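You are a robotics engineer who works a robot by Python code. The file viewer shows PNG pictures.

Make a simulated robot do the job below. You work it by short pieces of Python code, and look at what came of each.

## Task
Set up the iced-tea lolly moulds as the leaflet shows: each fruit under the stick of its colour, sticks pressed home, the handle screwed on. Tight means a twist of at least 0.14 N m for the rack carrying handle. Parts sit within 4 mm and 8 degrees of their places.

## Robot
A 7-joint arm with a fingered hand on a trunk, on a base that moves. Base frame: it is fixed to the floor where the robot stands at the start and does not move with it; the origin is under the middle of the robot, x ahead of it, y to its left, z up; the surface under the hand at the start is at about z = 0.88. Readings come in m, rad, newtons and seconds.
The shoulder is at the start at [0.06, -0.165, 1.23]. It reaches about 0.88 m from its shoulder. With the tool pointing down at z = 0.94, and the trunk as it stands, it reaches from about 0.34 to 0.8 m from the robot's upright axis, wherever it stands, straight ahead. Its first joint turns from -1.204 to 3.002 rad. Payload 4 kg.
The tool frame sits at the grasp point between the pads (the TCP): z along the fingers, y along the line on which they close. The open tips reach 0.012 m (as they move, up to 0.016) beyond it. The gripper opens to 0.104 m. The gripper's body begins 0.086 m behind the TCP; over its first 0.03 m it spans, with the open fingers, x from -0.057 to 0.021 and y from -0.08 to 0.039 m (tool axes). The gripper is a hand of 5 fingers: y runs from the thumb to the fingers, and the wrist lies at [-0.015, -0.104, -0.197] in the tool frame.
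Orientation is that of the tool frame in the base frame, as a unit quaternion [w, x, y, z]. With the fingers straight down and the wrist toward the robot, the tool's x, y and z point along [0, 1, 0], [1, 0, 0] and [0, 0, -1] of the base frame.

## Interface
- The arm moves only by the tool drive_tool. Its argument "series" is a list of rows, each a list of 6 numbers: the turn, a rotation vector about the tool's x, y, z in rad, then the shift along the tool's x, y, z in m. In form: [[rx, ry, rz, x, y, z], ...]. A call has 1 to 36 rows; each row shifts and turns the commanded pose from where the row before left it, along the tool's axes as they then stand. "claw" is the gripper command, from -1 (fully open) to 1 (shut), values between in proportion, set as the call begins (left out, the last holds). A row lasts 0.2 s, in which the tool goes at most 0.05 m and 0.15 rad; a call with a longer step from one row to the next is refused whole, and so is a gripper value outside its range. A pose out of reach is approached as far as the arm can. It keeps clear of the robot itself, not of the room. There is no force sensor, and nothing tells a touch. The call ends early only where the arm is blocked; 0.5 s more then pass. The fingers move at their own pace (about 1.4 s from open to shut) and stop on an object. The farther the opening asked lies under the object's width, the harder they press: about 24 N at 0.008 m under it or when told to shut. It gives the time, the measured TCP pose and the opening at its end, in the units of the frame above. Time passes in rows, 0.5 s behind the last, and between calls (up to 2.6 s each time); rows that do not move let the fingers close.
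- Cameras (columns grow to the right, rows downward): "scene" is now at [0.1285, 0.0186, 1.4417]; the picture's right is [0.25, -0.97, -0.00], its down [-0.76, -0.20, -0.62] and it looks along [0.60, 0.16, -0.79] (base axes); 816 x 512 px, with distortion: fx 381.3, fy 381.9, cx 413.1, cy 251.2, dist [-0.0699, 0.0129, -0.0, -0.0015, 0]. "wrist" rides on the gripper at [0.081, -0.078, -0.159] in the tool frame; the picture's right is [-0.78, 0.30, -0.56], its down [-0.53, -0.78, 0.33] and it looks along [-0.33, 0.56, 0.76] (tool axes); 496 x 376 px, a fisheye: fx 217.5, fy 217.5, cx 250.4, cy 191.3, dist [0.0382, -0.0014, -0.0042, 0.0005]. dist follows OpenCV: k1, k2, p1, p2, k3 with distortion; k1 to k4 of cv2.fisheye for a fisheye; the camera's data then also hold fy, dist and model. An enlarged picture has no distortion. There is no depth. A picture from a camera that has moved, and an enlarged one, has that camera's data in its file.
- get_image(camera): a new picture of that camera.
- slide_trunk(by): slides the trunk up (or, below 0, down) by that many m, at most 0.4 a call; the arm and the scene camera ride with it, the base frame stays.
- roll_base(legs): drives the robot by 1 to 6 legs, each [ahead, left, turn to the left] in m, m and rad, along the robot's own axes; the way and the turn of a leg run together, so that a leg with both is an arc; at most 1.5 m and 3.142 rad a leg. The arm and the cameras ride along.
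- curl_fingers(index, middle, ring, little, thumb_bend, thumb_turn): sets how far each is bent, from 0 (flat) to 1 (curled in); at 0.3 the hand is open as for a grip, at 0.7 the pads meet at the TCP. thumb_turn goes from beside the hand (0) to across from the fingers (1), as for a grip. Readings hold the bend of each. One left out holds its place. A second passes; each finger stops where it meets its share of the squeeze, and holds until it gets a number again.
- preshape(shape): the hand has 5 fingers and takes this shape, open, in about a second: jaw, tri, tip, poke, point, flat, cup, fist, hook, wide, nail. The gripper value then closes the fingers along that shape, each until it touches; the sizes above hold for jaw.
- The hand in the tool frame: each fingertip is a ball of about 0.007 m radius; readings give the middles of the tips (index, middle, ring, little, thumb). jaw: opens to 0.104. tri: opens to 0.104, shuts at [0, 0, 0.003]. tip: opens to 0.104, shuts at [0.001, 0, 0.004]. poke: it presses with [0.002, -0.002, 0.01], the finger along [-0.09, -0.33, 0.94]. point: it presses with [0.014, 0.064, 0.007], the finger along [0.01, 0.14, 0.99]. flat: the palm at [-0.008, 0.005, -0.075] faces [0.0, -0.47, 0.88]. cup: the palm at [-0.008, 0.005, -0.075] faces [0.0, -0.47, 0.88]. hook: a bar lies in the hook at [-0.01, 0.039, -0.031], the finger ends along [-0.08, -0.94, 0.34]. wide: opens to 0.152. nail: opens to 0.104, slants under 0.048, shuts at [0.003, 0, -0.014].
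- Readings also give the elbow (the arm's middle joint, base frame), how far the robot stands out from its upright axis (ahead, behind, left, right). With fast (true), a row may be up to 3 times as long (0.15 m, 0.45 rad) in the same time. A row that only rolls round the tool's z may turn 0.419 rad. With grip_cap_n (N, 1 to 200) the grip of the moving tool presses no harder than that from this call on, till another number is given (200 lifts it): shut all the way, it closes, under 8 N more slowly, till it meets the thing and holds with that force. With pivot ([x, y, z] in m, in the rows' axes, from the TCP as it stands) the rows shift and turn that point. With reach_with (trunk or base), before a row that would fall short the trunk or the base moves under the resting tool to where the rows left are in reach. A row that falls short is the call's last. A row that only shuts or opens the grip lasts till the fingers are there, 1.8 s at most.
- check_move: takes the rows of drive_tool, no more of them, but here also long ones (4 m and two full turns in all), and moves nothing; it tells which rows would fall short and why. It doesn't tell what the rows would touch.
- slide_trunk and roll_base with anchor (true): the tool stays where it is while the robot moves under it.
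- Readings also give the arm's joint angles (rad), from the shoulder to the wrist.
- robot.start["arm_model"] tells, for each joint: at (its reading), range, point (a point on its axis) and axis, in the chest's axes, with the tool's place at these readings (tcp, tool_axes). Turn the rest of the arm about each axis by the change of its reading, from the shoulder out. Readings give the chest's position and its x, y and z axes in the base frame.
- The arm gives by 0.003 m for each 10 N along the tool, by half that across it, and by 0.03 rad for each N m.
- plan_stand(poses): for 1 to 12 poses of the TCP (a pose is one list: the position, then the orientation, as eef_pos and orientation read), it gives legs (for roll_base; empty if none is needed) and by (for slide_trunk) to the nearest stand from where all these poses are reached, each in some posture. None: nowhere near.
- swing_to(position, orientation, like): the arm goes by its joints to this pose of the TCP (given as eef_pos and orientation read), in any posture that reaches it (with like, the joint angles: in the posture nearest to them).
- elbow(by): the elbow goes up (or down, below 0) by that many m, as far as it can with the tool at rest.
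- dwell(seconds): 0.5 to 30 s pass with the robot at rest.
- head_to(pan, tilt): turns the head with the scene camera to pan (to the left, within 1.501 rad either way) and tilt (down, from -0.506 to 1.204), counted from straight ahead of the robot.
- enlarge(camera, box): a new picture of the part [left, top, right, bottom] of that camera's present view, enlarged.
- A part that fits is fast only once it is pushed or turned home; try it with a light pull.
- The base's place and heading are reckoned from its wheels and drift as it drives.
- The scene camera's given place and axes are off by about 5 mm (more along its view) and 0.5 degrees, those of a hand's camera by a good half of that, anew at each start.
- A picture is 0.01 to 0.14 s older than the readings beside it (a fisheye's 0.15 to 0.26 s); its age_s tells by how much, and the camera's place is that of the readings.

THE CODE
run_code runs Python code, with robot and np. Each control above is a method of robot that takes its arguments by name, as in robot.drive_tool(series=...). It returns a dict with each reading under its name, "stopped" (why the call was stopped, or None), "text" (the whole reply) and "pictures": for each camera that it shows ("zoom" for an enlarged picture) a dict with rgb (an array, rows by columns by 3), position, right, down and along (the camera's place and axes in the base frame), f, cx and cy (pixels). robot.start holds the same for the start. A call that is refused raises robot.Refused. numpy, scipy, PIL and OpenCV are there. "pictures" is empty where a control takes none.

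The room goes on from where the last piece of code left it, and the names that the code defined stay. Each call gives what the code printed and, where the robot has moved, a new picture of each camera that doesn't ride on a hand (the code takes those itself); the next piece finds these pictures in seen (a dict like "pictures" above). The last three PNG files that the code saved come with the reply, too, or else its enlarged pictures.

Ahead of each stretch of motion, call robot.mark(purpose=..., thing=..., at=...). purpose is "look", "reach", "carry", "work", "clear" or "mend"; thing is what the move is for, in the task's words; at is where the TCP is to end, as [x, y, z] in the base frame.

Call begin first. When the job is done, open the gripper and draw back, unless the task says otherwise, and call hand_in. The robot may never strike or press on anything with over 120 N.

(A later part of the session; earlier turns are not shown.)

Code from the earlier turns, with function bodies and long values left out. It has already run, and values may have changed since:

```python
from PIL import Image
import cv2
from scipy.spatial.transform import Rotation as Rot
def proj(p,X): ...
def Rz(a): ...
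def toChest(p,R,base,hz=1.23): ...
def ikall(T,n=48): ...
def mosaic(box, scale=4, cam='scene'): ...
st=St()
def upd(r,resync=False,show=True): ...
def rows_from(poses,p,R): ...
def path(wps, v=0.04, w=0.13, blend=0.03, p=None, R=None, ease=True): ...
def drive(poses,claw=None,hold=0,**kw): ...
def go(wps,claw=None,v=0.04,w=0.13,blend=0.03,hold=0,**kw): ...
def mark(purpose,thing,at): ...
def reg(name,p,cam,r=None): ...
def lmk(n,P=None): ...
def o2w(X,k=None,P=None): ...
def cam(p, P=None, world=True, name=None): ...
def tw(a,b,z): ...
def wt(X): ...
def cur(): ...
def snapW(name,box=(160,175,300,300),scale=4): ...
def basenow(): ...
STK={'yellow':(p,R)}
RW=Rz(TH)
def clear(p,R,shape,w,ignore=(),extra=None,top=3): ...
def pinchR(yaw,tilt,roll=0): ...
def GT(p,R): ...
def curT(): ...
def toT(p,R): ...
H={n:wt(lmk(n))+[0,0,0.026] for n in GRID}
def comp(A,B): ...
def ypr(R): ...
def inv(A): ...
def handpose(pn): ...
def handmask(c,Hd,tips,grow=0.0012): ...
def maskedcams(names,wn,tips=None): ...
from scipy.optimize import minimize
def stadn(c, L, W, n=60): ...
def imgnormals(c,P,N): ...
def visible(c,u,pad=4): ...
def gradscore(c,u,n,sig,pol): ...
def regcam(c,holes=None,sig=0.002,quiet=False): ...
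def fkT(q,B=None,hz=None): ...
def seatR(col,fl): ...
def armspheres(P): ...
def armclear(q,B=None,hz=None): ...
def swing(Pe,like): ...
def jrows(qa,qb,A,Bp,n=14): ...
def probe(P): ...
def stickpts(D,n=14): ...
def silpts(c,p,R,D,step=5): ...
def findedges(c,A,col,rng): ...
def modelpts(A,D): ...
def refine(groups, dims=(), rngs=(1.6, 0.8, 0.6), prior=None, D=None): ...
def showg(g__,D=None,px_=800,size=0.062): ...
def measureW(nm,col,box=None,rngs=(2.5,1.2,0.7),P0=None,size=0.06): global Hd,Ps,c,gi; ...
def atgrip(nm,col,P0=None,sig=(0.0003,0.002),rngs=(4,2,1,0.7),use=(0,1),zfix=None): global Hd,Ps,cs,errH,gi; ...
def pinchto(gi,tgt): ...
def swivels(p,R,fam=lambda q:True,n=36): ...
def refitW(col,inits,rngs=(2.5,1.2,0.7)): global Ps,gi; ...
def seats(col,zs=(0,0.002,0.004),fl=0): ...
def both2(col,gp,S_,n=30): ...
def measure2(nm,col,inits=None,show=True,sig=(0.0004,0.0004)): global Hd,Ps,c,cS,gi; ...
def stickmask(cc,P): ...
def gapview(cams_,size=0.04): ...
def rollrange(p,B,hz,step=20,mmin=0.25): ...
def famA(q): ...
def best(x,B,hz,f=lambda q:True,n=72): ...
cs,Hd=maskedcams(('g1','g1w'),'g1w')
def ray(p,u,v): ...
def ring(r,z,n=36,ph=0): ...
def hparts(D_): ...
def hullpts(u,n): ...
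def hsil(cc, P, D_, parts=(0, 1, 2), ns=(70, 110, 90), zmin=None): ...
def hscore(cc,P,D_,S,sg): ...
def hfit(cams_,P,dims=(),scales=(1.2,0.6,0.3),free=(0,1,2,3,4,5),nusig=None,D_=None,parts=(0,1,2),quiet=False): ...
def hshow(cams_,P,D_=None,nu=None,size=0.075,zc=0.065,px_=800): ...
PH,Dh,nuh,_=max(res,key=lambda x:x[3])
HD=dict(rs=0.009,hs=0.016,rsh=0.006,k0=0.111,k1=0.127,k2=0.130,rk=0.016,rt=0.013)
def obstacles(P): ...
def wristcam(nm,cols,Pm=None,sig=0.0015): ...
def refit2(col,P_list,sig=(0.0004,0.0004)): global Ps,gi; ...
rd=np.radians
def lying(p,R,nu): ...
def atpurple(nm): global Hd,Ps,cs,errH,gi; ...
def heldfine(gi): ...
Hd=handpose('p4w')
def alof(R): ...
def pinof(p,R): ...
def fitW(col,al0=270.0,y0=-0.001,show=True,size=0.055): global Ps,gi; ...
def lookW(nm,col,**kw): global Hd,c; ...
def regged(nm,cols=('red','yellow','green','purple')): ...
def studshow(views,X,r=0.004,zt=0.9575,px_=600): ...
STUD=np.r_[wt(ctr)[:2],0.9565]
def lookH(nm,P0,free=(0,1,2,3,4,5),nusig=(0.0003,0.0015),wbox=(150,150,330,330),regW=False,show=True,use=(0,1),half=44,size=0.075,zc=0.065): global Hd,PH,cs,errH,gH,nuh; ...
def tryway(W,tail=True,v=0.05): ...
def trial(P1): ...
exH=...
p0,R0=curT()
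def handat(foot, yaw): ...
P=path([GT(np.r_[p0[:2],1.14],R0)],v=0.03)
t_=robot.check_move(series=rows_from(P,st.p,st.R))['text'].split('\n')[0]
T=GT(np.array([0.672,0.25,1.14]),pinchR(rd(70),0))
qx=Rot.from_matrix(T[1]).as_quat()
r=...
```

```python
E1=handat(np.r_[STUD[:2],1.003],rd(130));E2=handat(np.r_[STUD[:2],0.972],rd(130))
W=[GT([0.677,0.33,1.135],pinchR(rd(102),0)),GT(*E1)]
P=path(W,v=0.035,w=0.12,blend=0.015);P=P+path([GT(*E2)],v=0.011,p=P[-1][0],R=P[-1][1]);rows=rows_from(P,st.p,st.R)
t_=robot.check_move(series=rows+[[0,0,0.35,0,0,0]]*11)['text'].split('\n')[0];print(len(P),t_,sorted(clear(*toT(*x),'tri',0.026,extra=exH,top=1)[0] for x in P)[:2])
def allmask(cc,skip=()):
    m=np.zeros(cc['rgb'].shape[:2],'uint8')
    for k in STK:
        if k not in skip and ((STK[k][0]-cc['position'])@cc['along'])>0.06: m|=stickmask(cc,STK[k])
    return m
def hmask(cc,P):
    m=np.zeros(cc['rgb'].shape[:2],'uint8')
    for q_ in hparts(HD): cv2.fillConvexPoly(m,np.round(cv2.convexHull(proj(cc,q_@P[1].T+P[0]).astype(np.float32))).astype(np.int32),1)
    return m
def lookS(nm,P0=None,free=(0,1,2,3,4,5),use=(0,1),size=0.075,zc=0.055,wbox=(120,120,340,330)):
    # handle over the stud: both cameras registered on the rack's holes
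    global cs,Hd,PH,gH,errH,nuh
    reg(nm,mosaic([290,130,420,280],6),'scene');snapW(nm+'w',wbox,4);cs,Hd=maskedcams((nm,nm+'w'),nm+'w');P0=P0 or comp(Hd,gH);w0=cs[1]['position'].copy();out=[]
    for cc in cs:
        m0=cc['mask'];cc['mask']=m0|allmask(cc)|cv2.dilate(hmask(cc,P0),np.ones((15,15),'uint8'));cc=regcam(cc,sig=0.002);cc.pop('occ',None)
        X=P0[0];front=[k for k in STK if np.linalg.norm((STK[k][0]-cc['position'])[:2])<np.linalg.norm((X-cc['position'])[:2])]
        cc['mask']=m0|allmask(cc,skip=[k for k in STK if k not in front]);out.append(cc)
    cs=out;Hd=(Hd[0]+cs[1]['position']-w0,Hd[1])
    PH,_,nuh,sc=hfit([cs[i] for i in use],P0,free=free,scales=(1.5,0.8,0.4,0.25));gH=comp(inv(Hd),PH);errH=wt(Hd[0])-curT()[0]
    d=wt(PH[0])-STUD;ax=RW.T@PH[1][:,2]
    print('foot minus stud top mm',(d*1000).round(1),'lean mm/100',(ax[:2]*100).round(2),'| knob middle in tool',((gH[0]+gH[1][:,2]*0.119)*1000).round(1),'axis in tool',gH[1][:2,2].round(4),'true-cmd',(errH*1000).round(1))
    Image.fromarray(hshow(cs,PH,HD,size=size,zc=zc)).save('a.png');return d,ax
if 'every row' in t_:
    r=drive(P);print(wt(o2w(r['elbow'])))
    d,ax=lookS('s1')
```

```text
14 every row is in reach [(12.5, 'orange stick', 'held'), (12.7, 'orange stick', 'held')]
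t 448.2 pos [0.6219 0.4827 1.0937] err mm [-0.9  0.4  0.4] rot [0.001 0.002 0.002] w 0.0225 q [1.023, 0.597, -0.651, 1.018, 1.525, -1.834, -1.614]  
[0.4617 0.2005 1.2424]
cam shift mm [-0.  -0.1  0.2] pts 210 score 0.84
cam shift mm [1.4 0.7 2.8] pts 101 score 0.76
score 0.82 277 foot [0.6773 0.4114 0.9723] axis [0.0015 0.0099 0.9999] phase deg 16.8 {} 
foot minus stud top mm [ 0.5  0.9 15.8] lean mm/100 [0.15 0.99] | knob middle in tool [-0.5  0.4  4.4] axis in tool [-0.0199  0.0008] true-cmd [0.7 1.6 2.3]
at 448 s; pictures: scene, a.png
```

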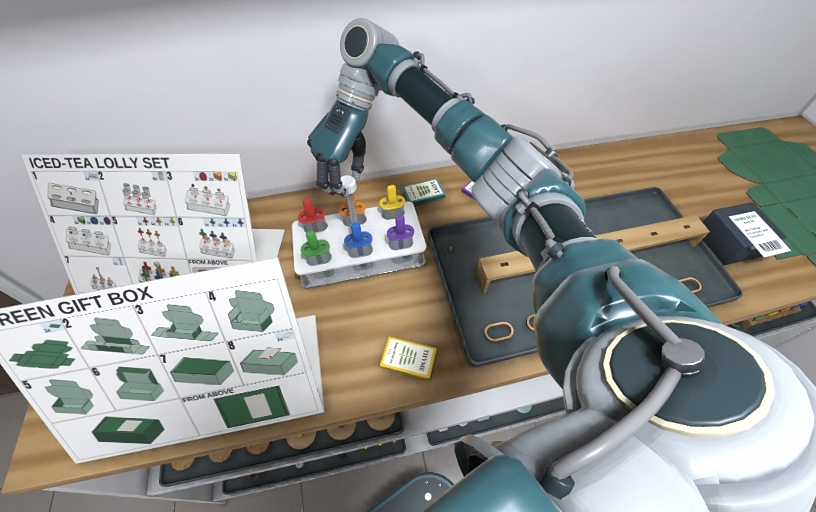

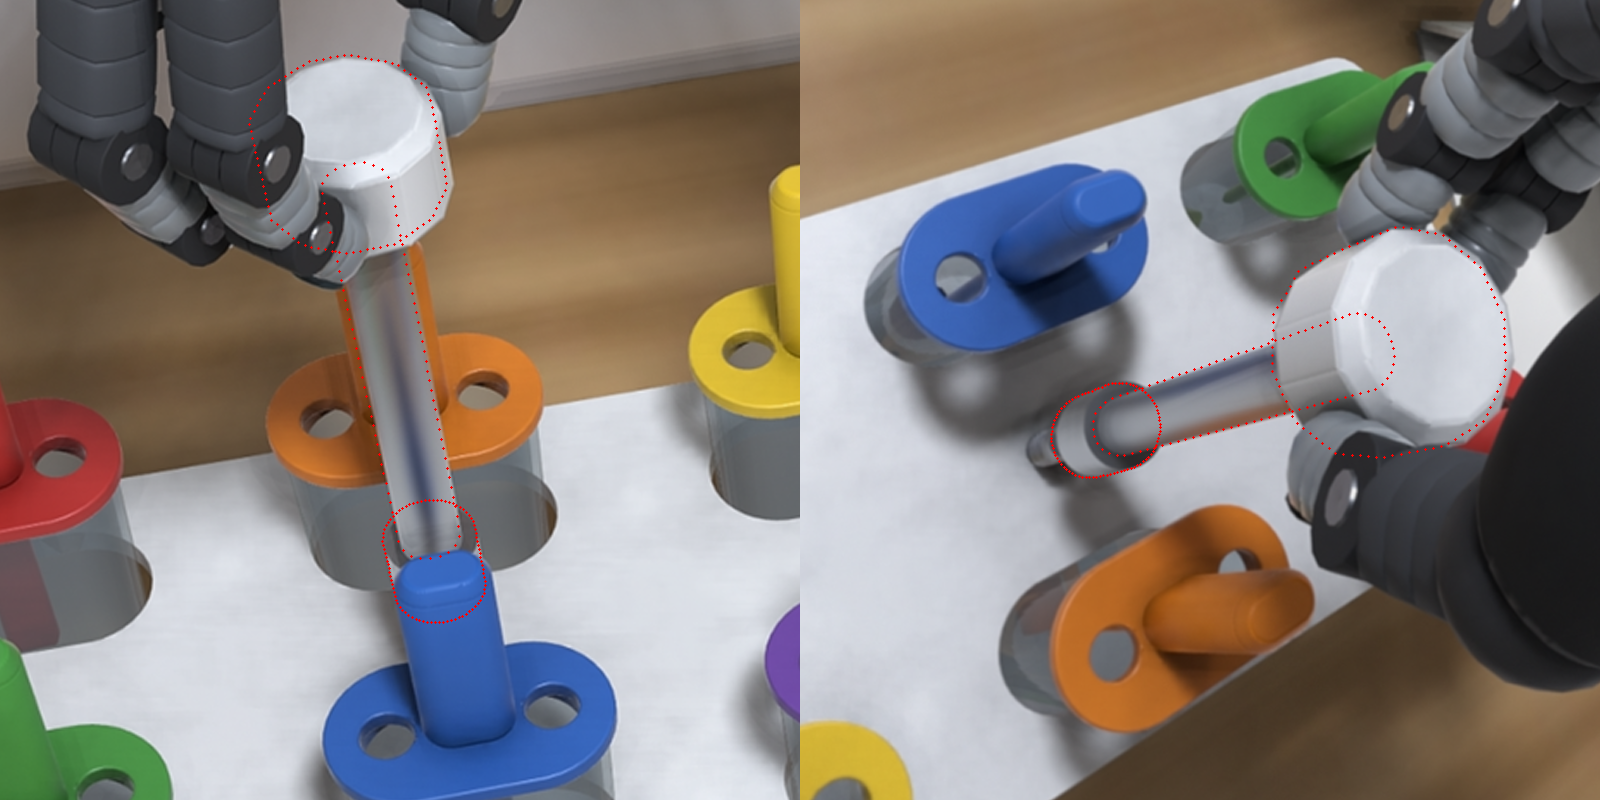

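```python
def hfitd(cams_,P,**kw):
    # several starts; the hand camera may slide along its line of sight to the stud
    best_=None;v=cams_[1]['position']-tw(*STUD);v/=np.linalg.norm(v)
    for dz in kw.get('dzs',(-0.003,-0.0015,0,0.0015)):
        c2=dict(cams_[1]);c2['position']=cams_[1]['position']+v*dz
        for ph in kw.get('phs',(0,15)):
            o_=hfit([cams_[0],c2],(P[0],P[1]@Rz(np.radians(ph))),scales=(1.2,0.6,0.3),quiet=True,free=kw.get('free',(0,1,2,3,4,5)))
            if not kw.get('quiet'): print(dz,ph,round(o_[3],3),((wt(o_[0][0])-STUD)*1000).round(1),((RW.T@o_[0][1][:,2])[:2]*100).round(2))
            if best_ is None or o_[3]>best_[0][3]: best_=(o_,c2,v*dz)
    return best_
o_,c2,dv=hfitd(cs,PH);PH=o_[0];cs[1]=c2;Hd=(Hd[0]+dv,Hd[1]);gH=comp(inv(Hd),PH)
print(((gH[0]+gH[1][:,2]*0.119)*1000).round(1),gH[1][:2,2].round(4))
Image.fromarray(hshow(cs,PH,HD,size=0.07,zc=0.06)).save('a.png')
Image.fromarray(studshow([cs[1]],tw(*STUD),zt=0.9565,px_=700)).save('b.png')
```

```text
-0.003 0 0.869 [ 0.3  0.8 15. ] [0.31 0.74]
-0.003 15 0.874 [ 0.5  1.2 15. ] [0.46 0.45]
-0.0015 0 0.863 [ 0.6  1.3 15.8] [-0.    0.27]
-0.0015 15 0.845 [ 0.5  0.9 15.4] [0.15 0.75]
0 0 0.82 [ 0.3  0.4 15.8] [0.39 1.65]
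0 15 0.821 [ 0.4  0.8 15.9] [0.06 1.16]
0.0015 0 0.799 [ 0.3  0.1 16.2] [0.15 2.01]
0.0015 15 0.795 [ 0.   0.  16.2] [0.56 2.1 ]
[ 0.2 -0.8  2.3] [-0.0188 -0.0054]
at 448 s; pictures: a.png, b.png
```

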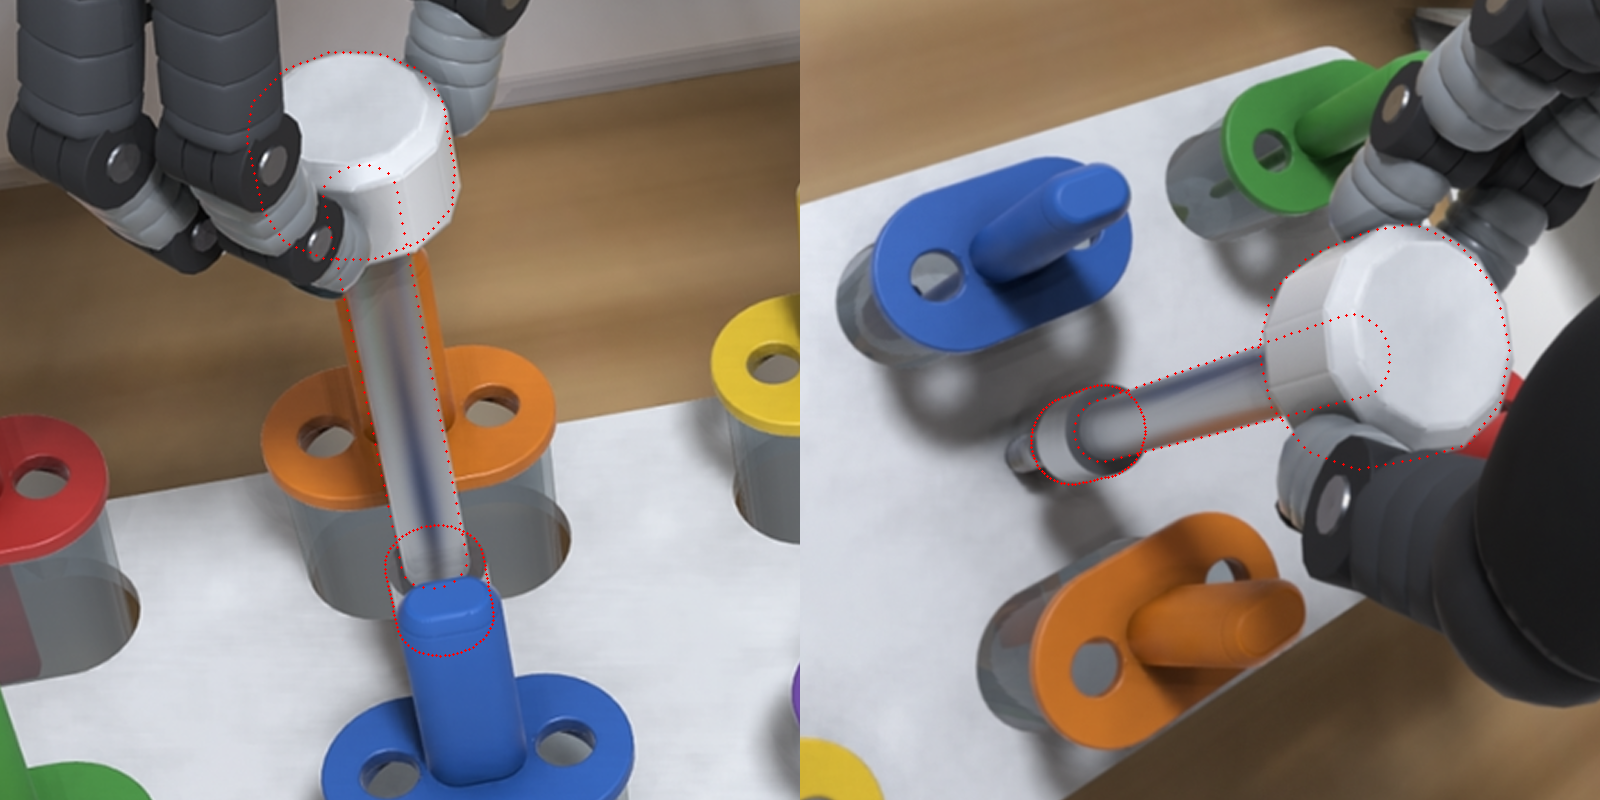

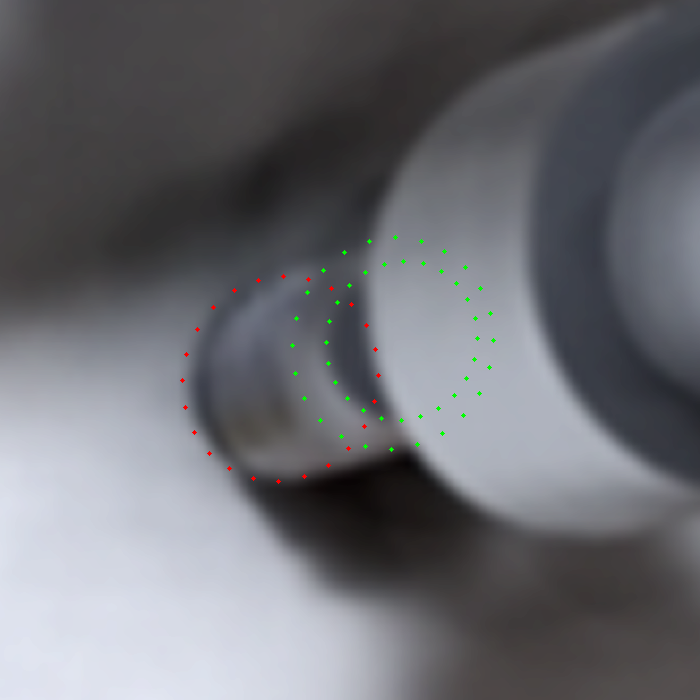

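```python
def shifth(dp,lean=np.zeros(2)):
    # hand target that shifts the handle's foot by dp and takes out the lean
    p0,R0=curT();o=p0+R0@gH[0];Q=Rot.from_rotvec(np.cross(np.r_[lean,1],[0,0,1])).as_matrix();return GT(o+np.array(dp)+Q@(p0-o),Q@R0)
def lookS2(nm,size=0.07,**kw):
    global cs,Hd,PH,gH,errH
    lookS(nm,**{k:v for k,v in kw.items() if k in('P0','free')})
    o_,c2,dv=hfitd(cs,PH,quiet=True,dzs=(-0.004,-0.0025,-0.001,0.0005),**{k:v for k,v in kw.items() if k in('free','phs')});PH=o_[0];cs[1]=c2;Hd=(Hd[0]+dv,Hd[1]);gH=comp(inv(Hd),PH);errH=wt(Hd[0])-curT()[0]
    d=wt(PH[0])-STUD;ax=RW.T@PH[1][:,2]
    print('>> score',round(o_[3],3),'foot minus stud top mm',(d*1000).round(1),'lean mm/100',(ax[:2]*100).round(2),'phase',round(np.degrees(np.arctan2(*(RW.T@PH[1][:,0])[[1,0]]))%30,1),'| knob middle in tool',((gH[0]+gH[1][:,2]*0.119)*1000).round(1),'axis in tool',gH[1][:2,2].round(4),'true-cmd',(errH*1000).round(1))
    Image.fromarray(hshow(cs,PH,HD,size=size,zc=0.06)).save('a.png');return d,ax
d=wt(PH[0])-STUD;ax=RW.T@PH[1][:,2]
r=go([shifth(np.array([0,0,0.002])-d*[0.9,0.9,1],ax[:2]*0.8)],v=0.005,w=0.02)
d,ax=lookS2('s2')
```

```text
t 449.3 pos [0.6225 0.48   1.0807] err mm [ 0.4 -0.7  0.4] rot [-0.001  0.006  0.002] w 0.0225 q [1.007, 0.595, -0.653, 1.002, 1.515, -1.819, -1.639]  
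cam shift mm [-0.1 -0.1  0.2] pts 210 score 0.84
cam shift mm [ 1.1 -0.5  0.3] pts 103 score 0.78
score 0.938 253 foot [0.6774 0.4095 0.9584] axis [0.0035 0.0032 1.    ] phase deg 3.4 {} 
foot minus stud top mm [ 0.6 -0.9  1.9] lean mm/100 [0.35 0.32] | knob middle in tool [-0.9  0.6  4.4] axis in tool [-0.0178 -0.0037] true-cmd [1.7 0.  1.5]
>> score 0.951 foot minus stud top mm [ 0.7 -0.8  2.1] lean mm/100 [ 0.37 -0.07] phase 17.0 | knob middle in tool [-0.2 -0.4  1.9] axis in tool [-0.0154 -0.0069] true-cmd [ 1.8  1.  -0.8]
at 449 s; pictures: scene, a.png
```

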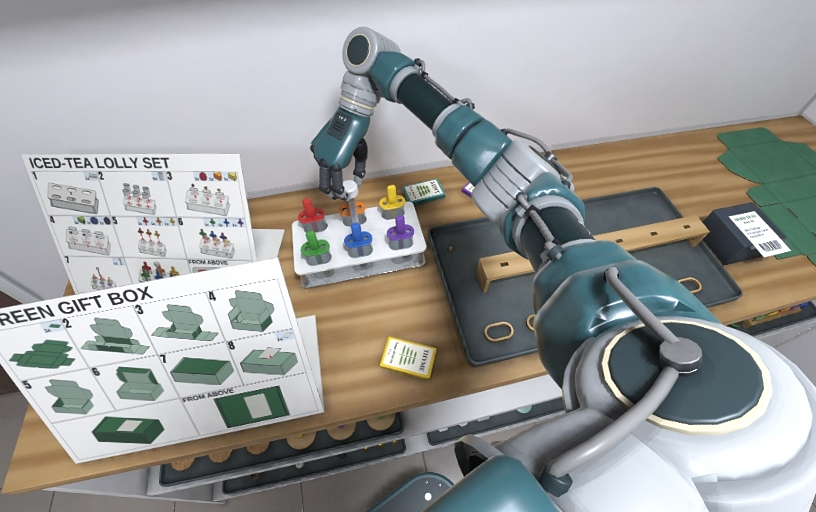

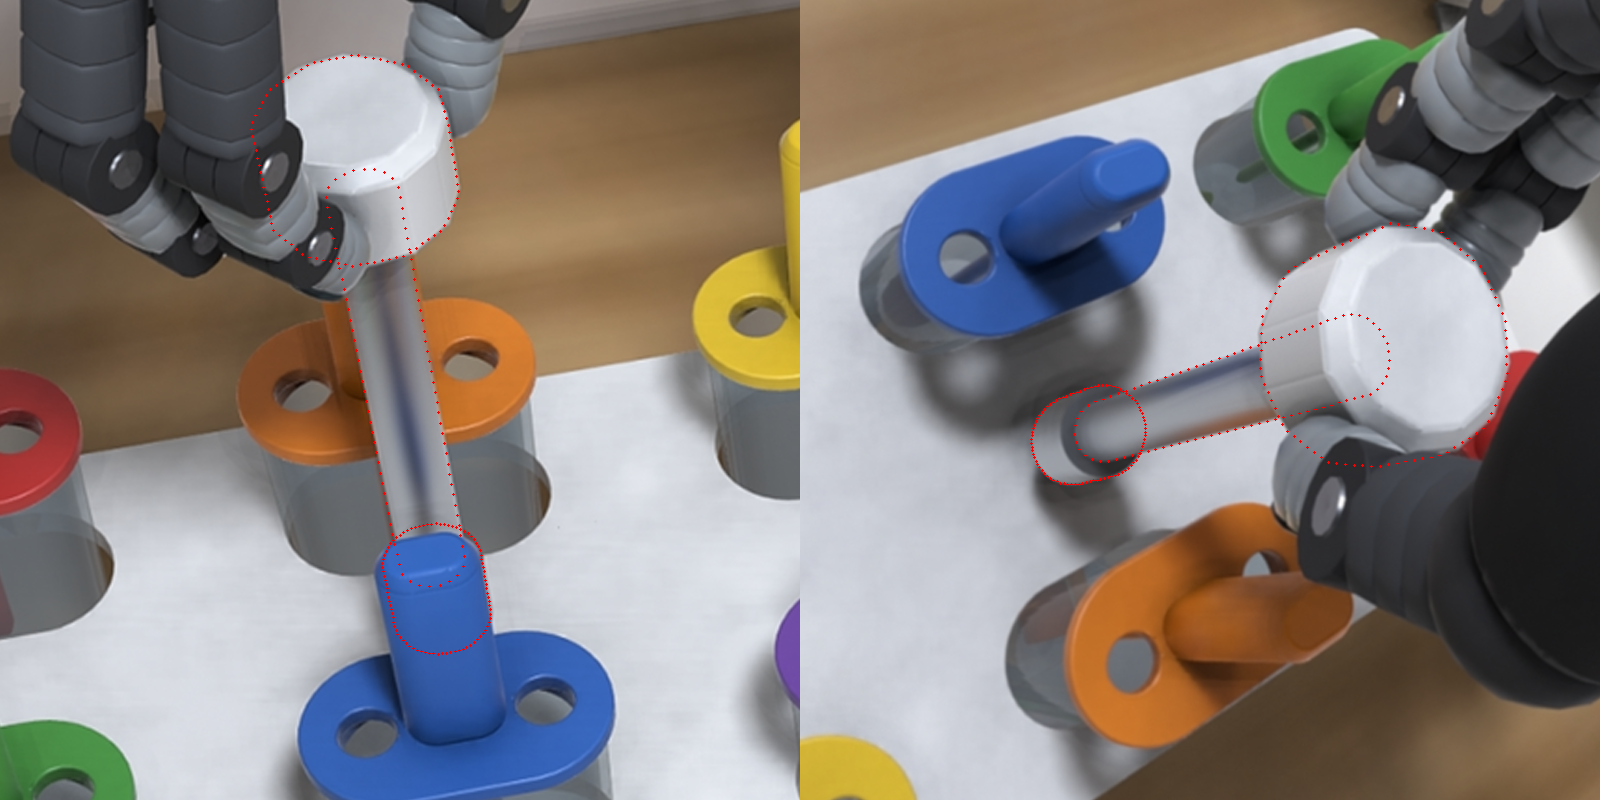

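```python
dl=np.array([-0.0005,0.0005,0])
r=go([shifth(dl+[0,0,-0.001]),shifth(dl+[0,0,-0.007])],v=0.002,blend=0.0005)
d,ax=lookS2('s3')
```

```text
t 450.5 pos [0.6212 0.4816 1.074 ] err mm [-0.4  0.4  0.7] rot [-0.001  0.006  0.002] w 0.0222 q [0.998, 0.59, -0.654, 0.997, 1.511, -1.808, -1.644]  
cam shift mm [-0.  -0.2  0.3] pts 210 score 0.85
cam shift mm [-0.6 -1.9  0.1] pts 102 score 0.78
score 0.923 243 foot [0.6774 0.4104 0.9531] axis [-0.0082  0.0077  0.9999] phase deg 20.4 {} 
foot minus stud top mm [ 0.6 -0.1 -3.4] lean mm/100 [-0.82  0.77] | knob middle in tool [-1.1  0.8  3.1] axis in tool [-0.0109  0.0067] true-cmd [0.9 0.6 1.9]
>> score 0.941 foot minus stud top mm [ 0.6 -0.  -4.5] lean mm/100 [-0.64  0.62] phase 20.9 | knob middle in tool [-0.6  0.   1.9] axis in tool [-0.0113  0.0044] true-cmd [ 1.1  1.5 -0.4]
at 451 s; pictures: scene, a.png
```

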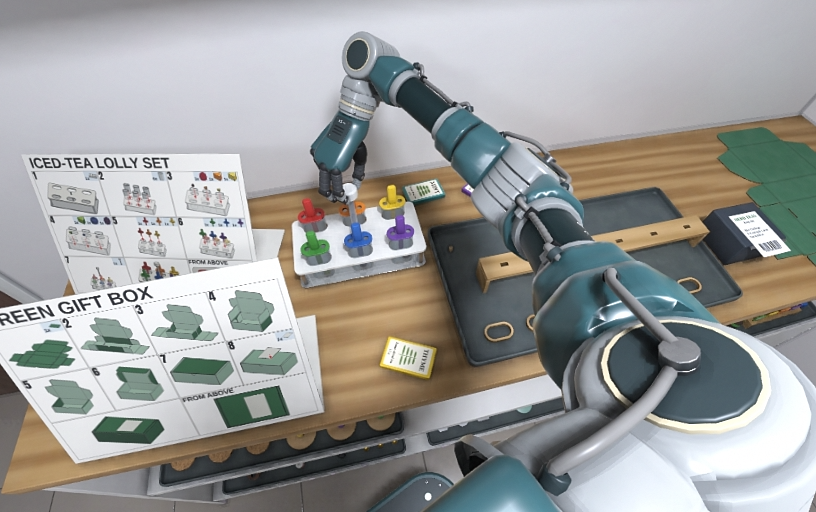

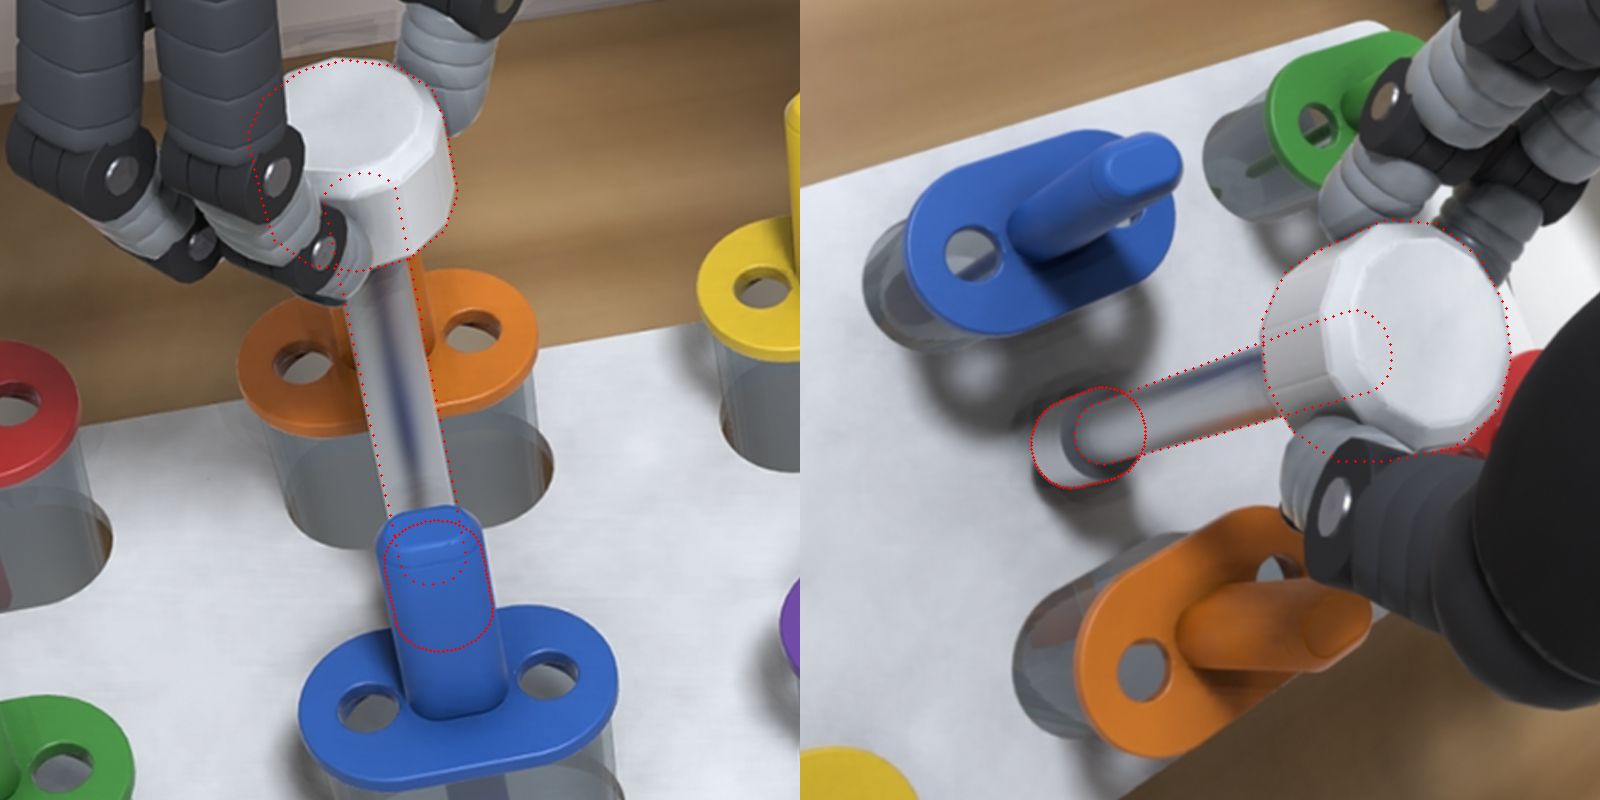

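```python
r=go([shifth([0.0002,-0.0002,-0.006])],v=0.002)
d,ax=lookS2('s4')
```

```text
t 451.8 pos [0.6223 0.4809 1.0697] err mm [ 0.5 -0.1  2.4] rot [-0.001  0.006  0.002] w 0.0221 q [0.993, 0.588, -0.656, 0.986, 1.506, -1.801, -1.658]  
cam shift mm [-0.  -0.1  0.2] pts 212 score 0.84
cam shift mm [ 0.2 -1.6 -0.6] pts 105 score 0.78
score 0.936 240 foot [0.677  0.4103 0.9485] axis [-0.0051 -0.0024  1.    ] phase deg 23.0 {} 
foot minus stud top mm [ 0.1 -0.2 -8. ] lean mm/100 [-0.51 -0.24] | knob middle in tool [-0.2  0.   2.1] axis in tool [-0.0084 -0.0042] true-cmd [0.8 0.7 2.4]
>> score 0.951 foot minus stud top mm [ 0.1  0.3 -9.4] lean mm/100 [-0.19 -0.63] phase 26.2 | knob middle in tool [ 0.6 -1.2 -0.1] axis in tool [-0.0084 -0.0092] true-cmd [ 1.   2.2 -1.3]
at 452 s; pictures: scene, a.png
```

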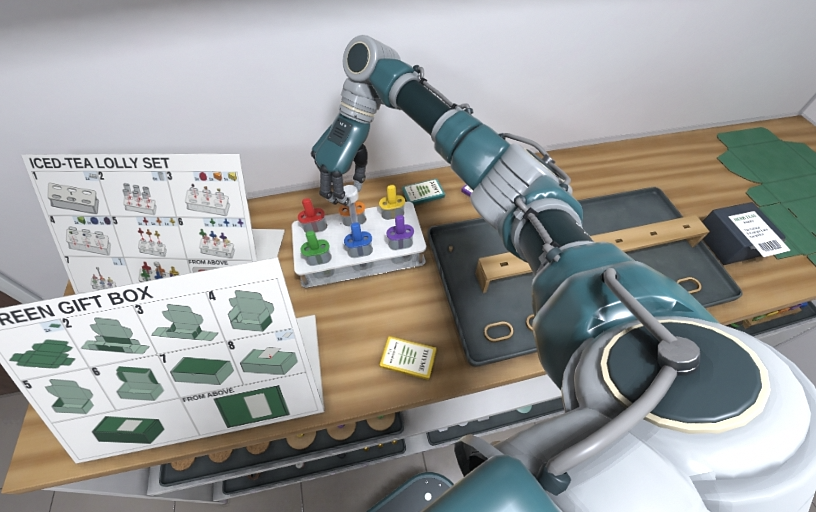

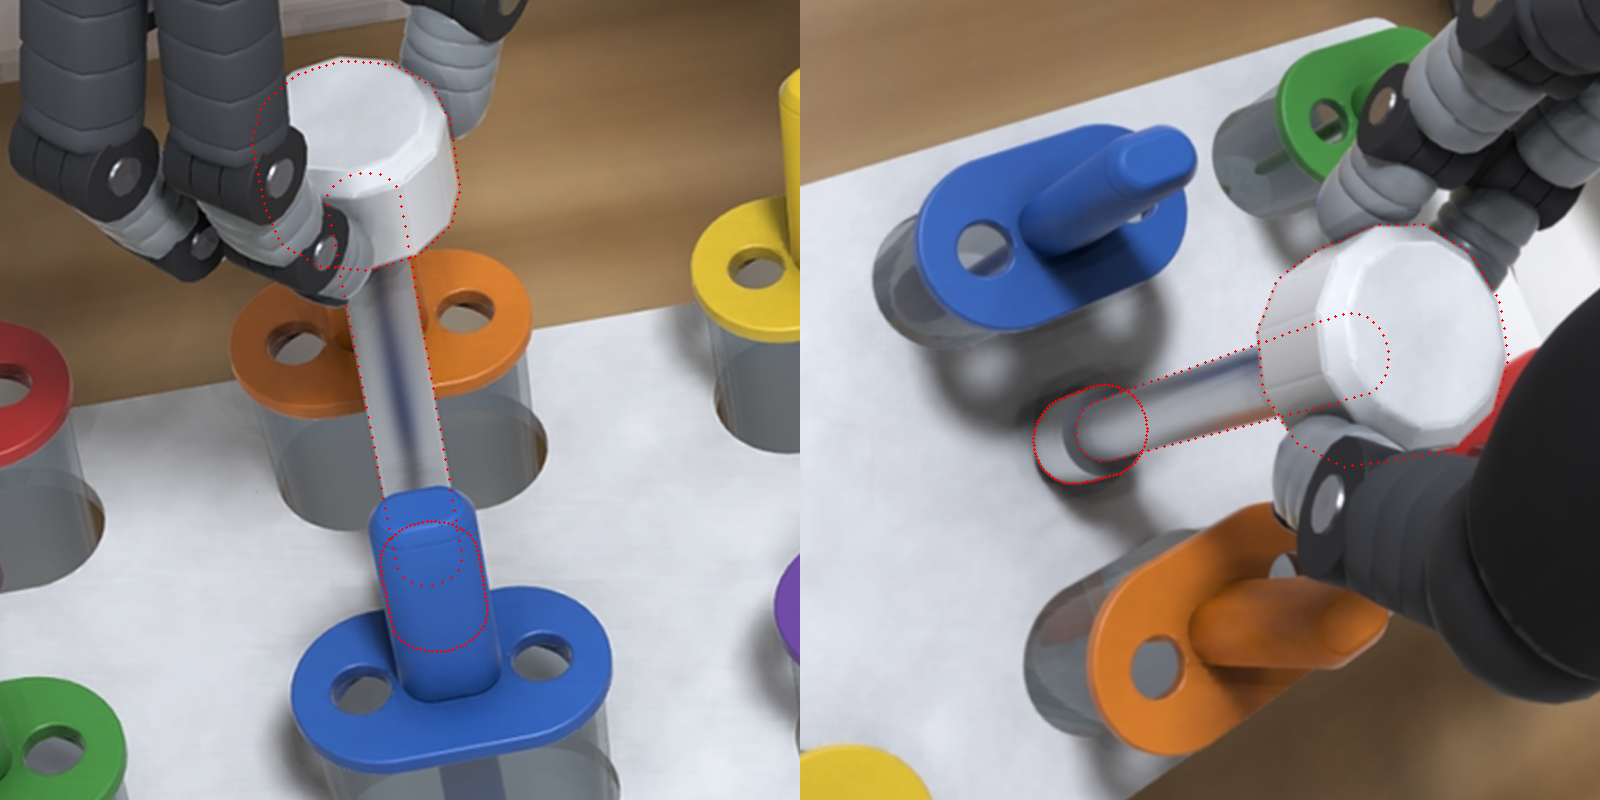

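```python
KC=np.array([-0.0002,-0.0004,0.0])   # knob's middle in the tool frame when gripped
ERR={130:np.array([0.001,0.0012])}
def errat(y):
    ks=sorted(ERR);return np.array([np.interp(y,ks,[ERR[k][i] for k in ks]) for i in (0,1)])
def onaxis(y,z):
    R=pinchR(rd(y),0);return GT(np.r_[STUD[:2]-errat(y)-(R@KC)[:2],z],R)
def yawnow(): R=curT()[1];return np.degrees(np.arctan2(R[1,1],R[0,1]))
def stroke(y1,z1,step=14.,lead=None,**kw):
    y0=yawnow();z0=curT()[0][2];n=int(np.ceil(abs(y1-y0)/step))+1;wt_=np.ones(n);wt_[0]=0.5;wt_[-1]=0.5
    s=np.cumsum(wt_)/wt_.sum();P=(lead or [])+[onaxis(y0+(y1-y0)*t,z0+(z1-z0)*min(1,t*1.0)) for t in s];return P
def run(P,claw=None,**kw):
    rows=rows_from(P,st.p,st.R);rows=[[0.,0.,*x[2:]] if np.hypot(x[0],x[1])<1e-6 else x for x in rows]
    t_=robot.check_move(series=rows)['text'].split('\n')[0]
    if 'every row' not in t_: print(t_);return None
    a=dict(series=rows,**kw)
    if claw is not None: a['claw']=float(claw)
    r=robot.drive_tool(**a);st.p,st.R=P[-1];upd(r)
    if 'out of reach' in r['text']: print(r['text'])
    return r
z0=curT()[0][2];print(yawnow(),z0,curT()[0],toT(*onaxis(130,z0))[0])
mark('work','rack carrying handle',onaxis(40,z0-0.001)[0])
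P=stroke(40,z0-0.0012,step=12,lead=[onaxis(yawnow(),z0-0.0005)])
r=run(P,claw=1,grip_cap_n=9)
print(r['fingertips'],wt(o2w(r['elbow'])))
d,ax=lookS2('s5')
```

```text
129.9947753365563 1.067261410162532 [0.6754 0.4091 1.0673] [0.6754 0.4095 1.0673]
t 454.4 pos [0.6216 0.4829 1.0679] err mm [-0.7  1.3  1.8] rot [ 0.006 -0.002  0.005] w 0.0234 q [0.59, 0.799, -0.501, 1.723, 0.874, -1.218, 0.152]  
[[0.0079, 0.0182, 0.0035], [-0.009, 0.018, 0.0029], [-0.0249, -0.0046, -0.0663], [-0.0367, -0.0055, -0.0712], [0.0009, -0.0214, 0.0031]] [0.3865 0.1094 1.1844]
cam shift mm [ 0.  -0.1  0.3] pts 212 score 0.82
cam shift mm [-0.1 -1.5  0.2] pts 172 score 0.9
score 0.68 242 foot [0.6784 0.4158 0.947 ] axis [-0.0095 -0.0444  0.999 ] phase deg 0.2 {} 
foot minus stud top mm [ 1.6  5.3 -9.5] lean mm/100 [-0.95 -4.44] | knob middle in tool [-0.3 -0.4  3. ] axis in tool [-0.0234 -0.0332] true-cmd [1.5 1.3 2.9]
>> score 0.962 foot minus stud top mm [ 0.3  0.2 -8.8] lean mm/100 [-0.4  -0.28] phase 28.6 | knob middle in tool [ 0.3 -1.3  1.3] axis in tool [ 0.0049 -0.0021] true-cmd [1.8 1.3 1.9]
at 454 s; pictures: scene, a.png
```

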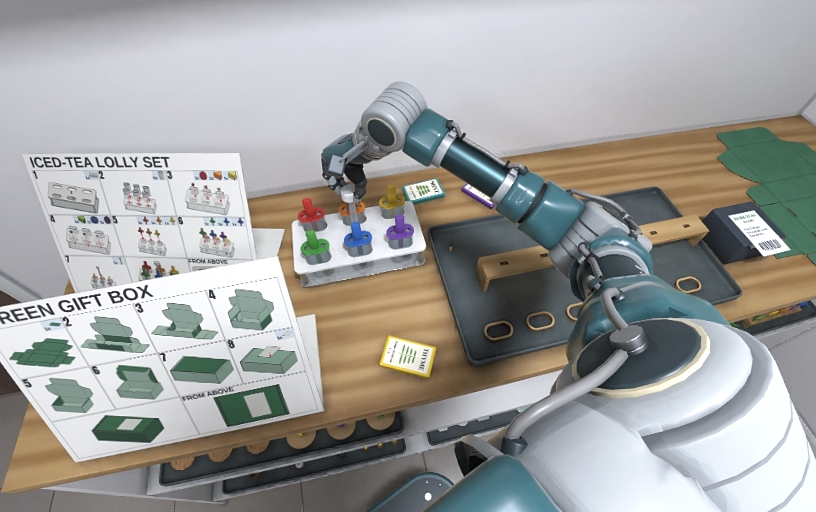

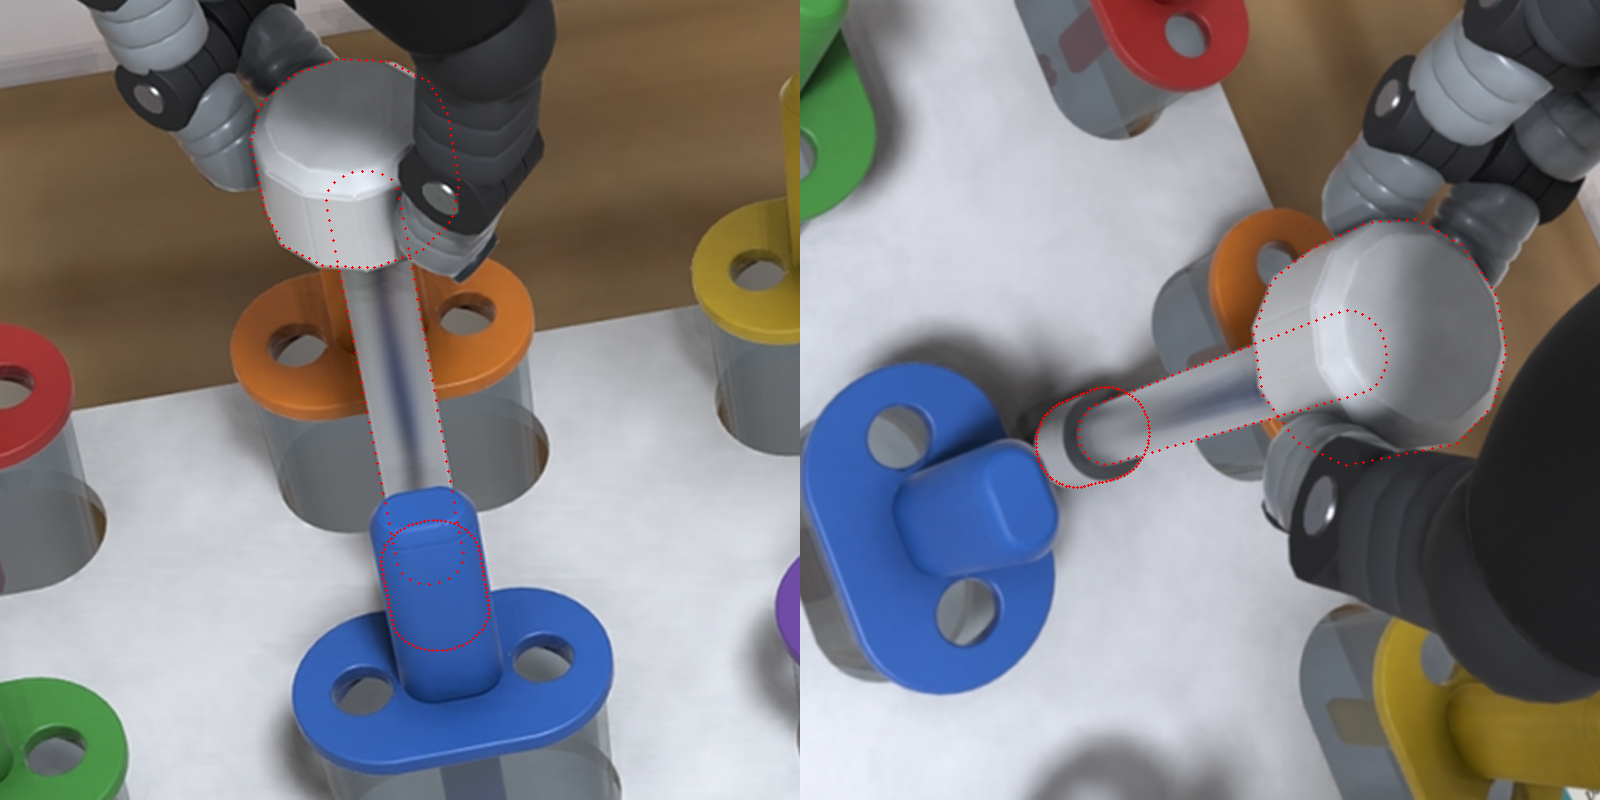

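```python
TIPS={}
RL=Rot.from_rotvec(np.cross([0,0,1],[-0.003,-0.003,1])).as_matrix()
def rackfit(cc):
    # shift (a,b mm) and yaw (deg) of the rack's holes against where they were, the camera's height fixed
    PN=[stadn(lmk(n),0.0522,0.0299) for n in H];P=np.vstack([x[0] for x in PN]);N=np.vstack([x[1] for x in PN]);u,n=imgnormals(cc,P,N);k=visible(cc,u,10);P,n=P[k],n[k];o=tw(*STUD);x=np.zeros(3)
    px=cc['f']/np.linalg.norm(o-cc['position'])/1000
    def mv(x): return (P-o)@Rz(x[2]/100).T+o+RW@np.r_[x[:2],0]/1000
    for s_ in (2.0,0.9,0.35):
        sg=round(max(1.0,s_*px),1);o_=minimize(lambda x:-gradscore(cc,proj(cc,mv(x)),n,sg,1).sum(),x,method='Nelder-Mead',options=dict(initial_simplex=x+np.vstack([np.zeros(3),np.eye(3)*s_]),xatol=0.01,fatol=0.01));x=o_.x
    return x[:2],np.degrees(x[2]/100),-o_.fun/len(P)
def track(nm,z0=0.948,new=True,hand=None):
    if new: reg(nm,mosaic([290,130,420,280],6),'scene');TIPS[nm]=(cur(),st.r['fingertips'])
    cc=cam(nm);Hh,tp=TIPS[nm];m0=handmask(cc,Hh,tp,grow=0.003);P0=(tw(STUD[0]+0.0002,STUD[1]+0.0002,z0),RW@RL)
    cc['mask']=m0|allmask(cc)|cv2.dilate(hmask(cc,P0),np.ones((15,15),'uint8'));sh,yw,sc=rackfit(cc);cc.pop('occ',None);cc['mask']=m0
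    cc['position']=cc['position']-RW@np.r_[sh,0]/1000;best_=None
    for ph in (0,7.5,15,22.5):
        o_=hfit([cc],(P0[0],P0[1]@Rz(np.radians(ph))),scales=(1.0,0.5,0.25),free=(1,2,5),parts=(2,),quiet=True)
        if best_ is None or o_[3]>best_[3]: best_=o_
    P=best_[0];f=wt(P[0])
    print(nm,'rack shift',sh.round(2),'yaw %.2f'%yw,'(%.2f)'%sc,'| foot above plate %.2f mm'%((f[2]-0.9424)*1000),'side %.2f'%((f[1]-STUD[1])*1000),'phase %.1f'%(np.degrees(np.arctan2(*(RW.T@P[1][:,0])[[1,0]]))%30),'(%.2f)'%best_[3])
    return cc,P
TIPS['s5']=(cur(),st.r['fingertips']);TIPS['s4']=(handpose('s4w'),st.r['fingertips']);TIPS['s3']=(handpose('s3w'),st.r['fingertips'])
t3=track('s3',0.952,False);t4=track('s4',new=False);t5=track('s5',new=False);t5b=track('s5b')
Image.fromarray(np.hstack([hshow([x[0]],x[1],size=0.025,zc=0.12,px_=600) for x in (t4,t5,t5b)])).save('a.png')
```

```text
s3 rack shift [-0.2   0.21] yaw 0.05 (0.84) | foot above plate 9.67 mm side 1.20 phase 27.6 (0.93)
s4 rack shift [-0.16  0.1 ] yaw 0.04 (0.84) | foot above plate 4.81 mm side 0.36 phase 21.5 (0.93)
s5 rack shift [-0.27  0.07] yaw 0.07 (0.82) | foot above plate 5.25 mm side 0.22 phase 23.1 (0.99)
s5b rack shift [-0.27  0.08] yaw 0.07 (0.82) | foot above plate 5.23 mm side 0.24 phase 22.9 (0.99)
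at 454 s; pictures: a.png
```

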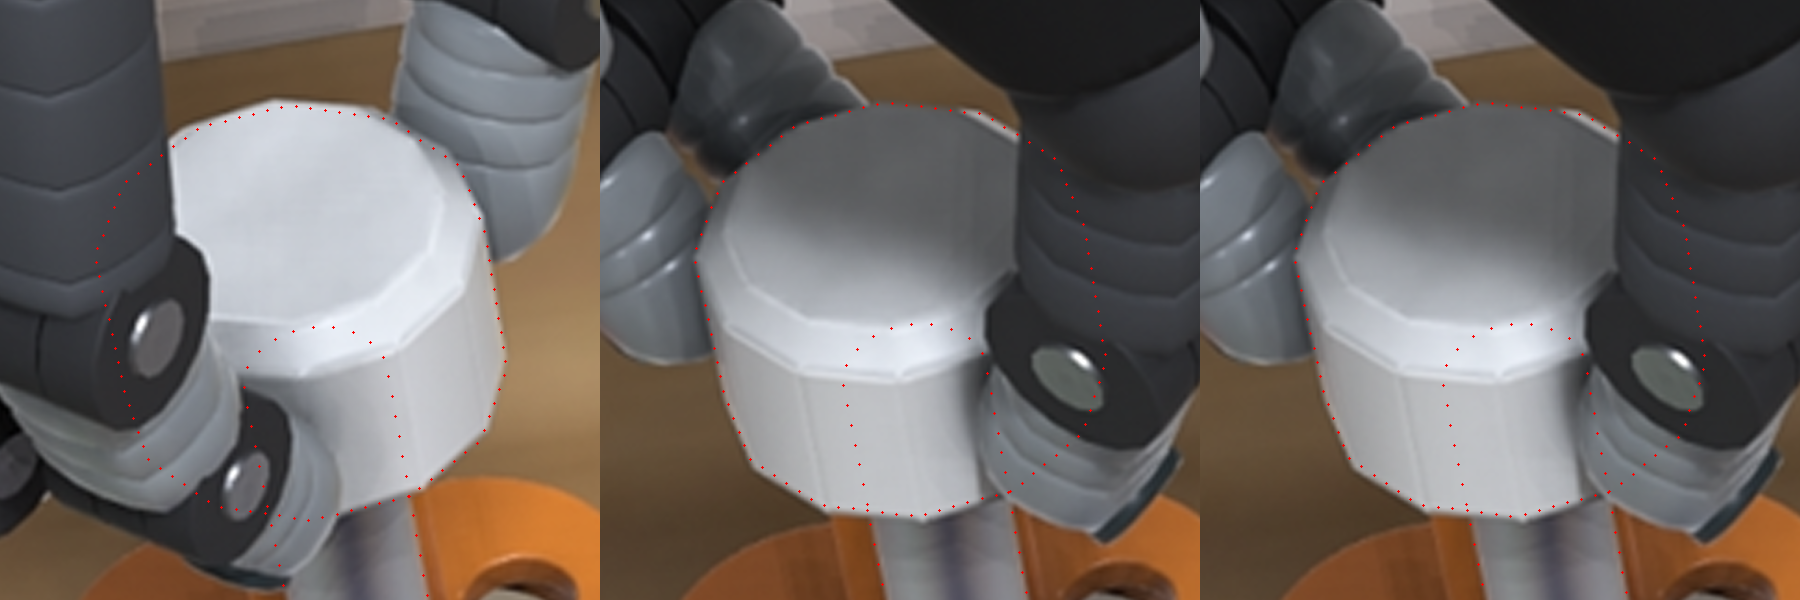

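```python
ERR[40]=np.array([0.0014,0.0012]);z0=curT()[0][2]
mark('work','rack carrying handle',onaxis(-70,z0-0.001)[0])
r=run(stroke(-70,z0-0.001,step=14))
if r:
    print(r['fingertips'],wt(o2w(r['elbow'])),armclear(np.array(r['joint angles'])),[l for l in r['text'].split('\n') if 'allow' in l])
    d,ax=lookS2('s6');t6=track('s6t')
```

```text
t 457.0 pos [0.6228 0.4821 1.0679] err mm [0.7 1.2 2.8] rot [ 0.006 -0.001  0.005] w 0.0231 q [0.668, -0.079, -0.023, 1.424, -0.775, -2.014, 1.285]  
[[0.0079, 0.0182, 0.0035], [-0.009, 0.018, 0.0029], [-0.0249, -0.0046, -0.0663], [-0.0367, -0.0055, -0.0712], [0.0009, -0.0214, 0.0031]] [0.3609 0.3854 1.1277] (49, 'leaflet2') ["joints allow a turn about the tool's z of: [1.745, -4.887]"]
cam shift mm [ 0.1  0.1 -0.2] pts 214 score 0.48
cam shift mm [0.2 0.5 1.8] pts 106 score 0.4
score 0.952 246 foot [0.6766 0.4104 0.9469] axis [ 0.0013 -0.0044  1.    ] phase deg 7.9 {} 
foot minus stud top mm [-0.2 -0.1 -9.6] lean mm/100 [ 0.13 -0.44] | knob middle in tool [-0.6 -0.1  3.7] axis in tool [ 0.0006 -0.0041] true-cmd [1.7 1.  4.5]
>> score 0.968 foot minus stud top mm [  0.   -0.  -10.3] lean mm/100 [0.18 0.22] phase 7.3 | knob middle in tool [ 1.  -1.8  0.6] axis in tool [ 0.0033 -0.0102] true-cmd [ 1.  -0.3  0.8]
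s6t rack shift [ 0.   -0.09] yaw 0.00 (0.48) | foot above plate 3.95 mm side 0.12 phase 27.1 (0.98)
at 457 s; pictures: scene, a.png
```

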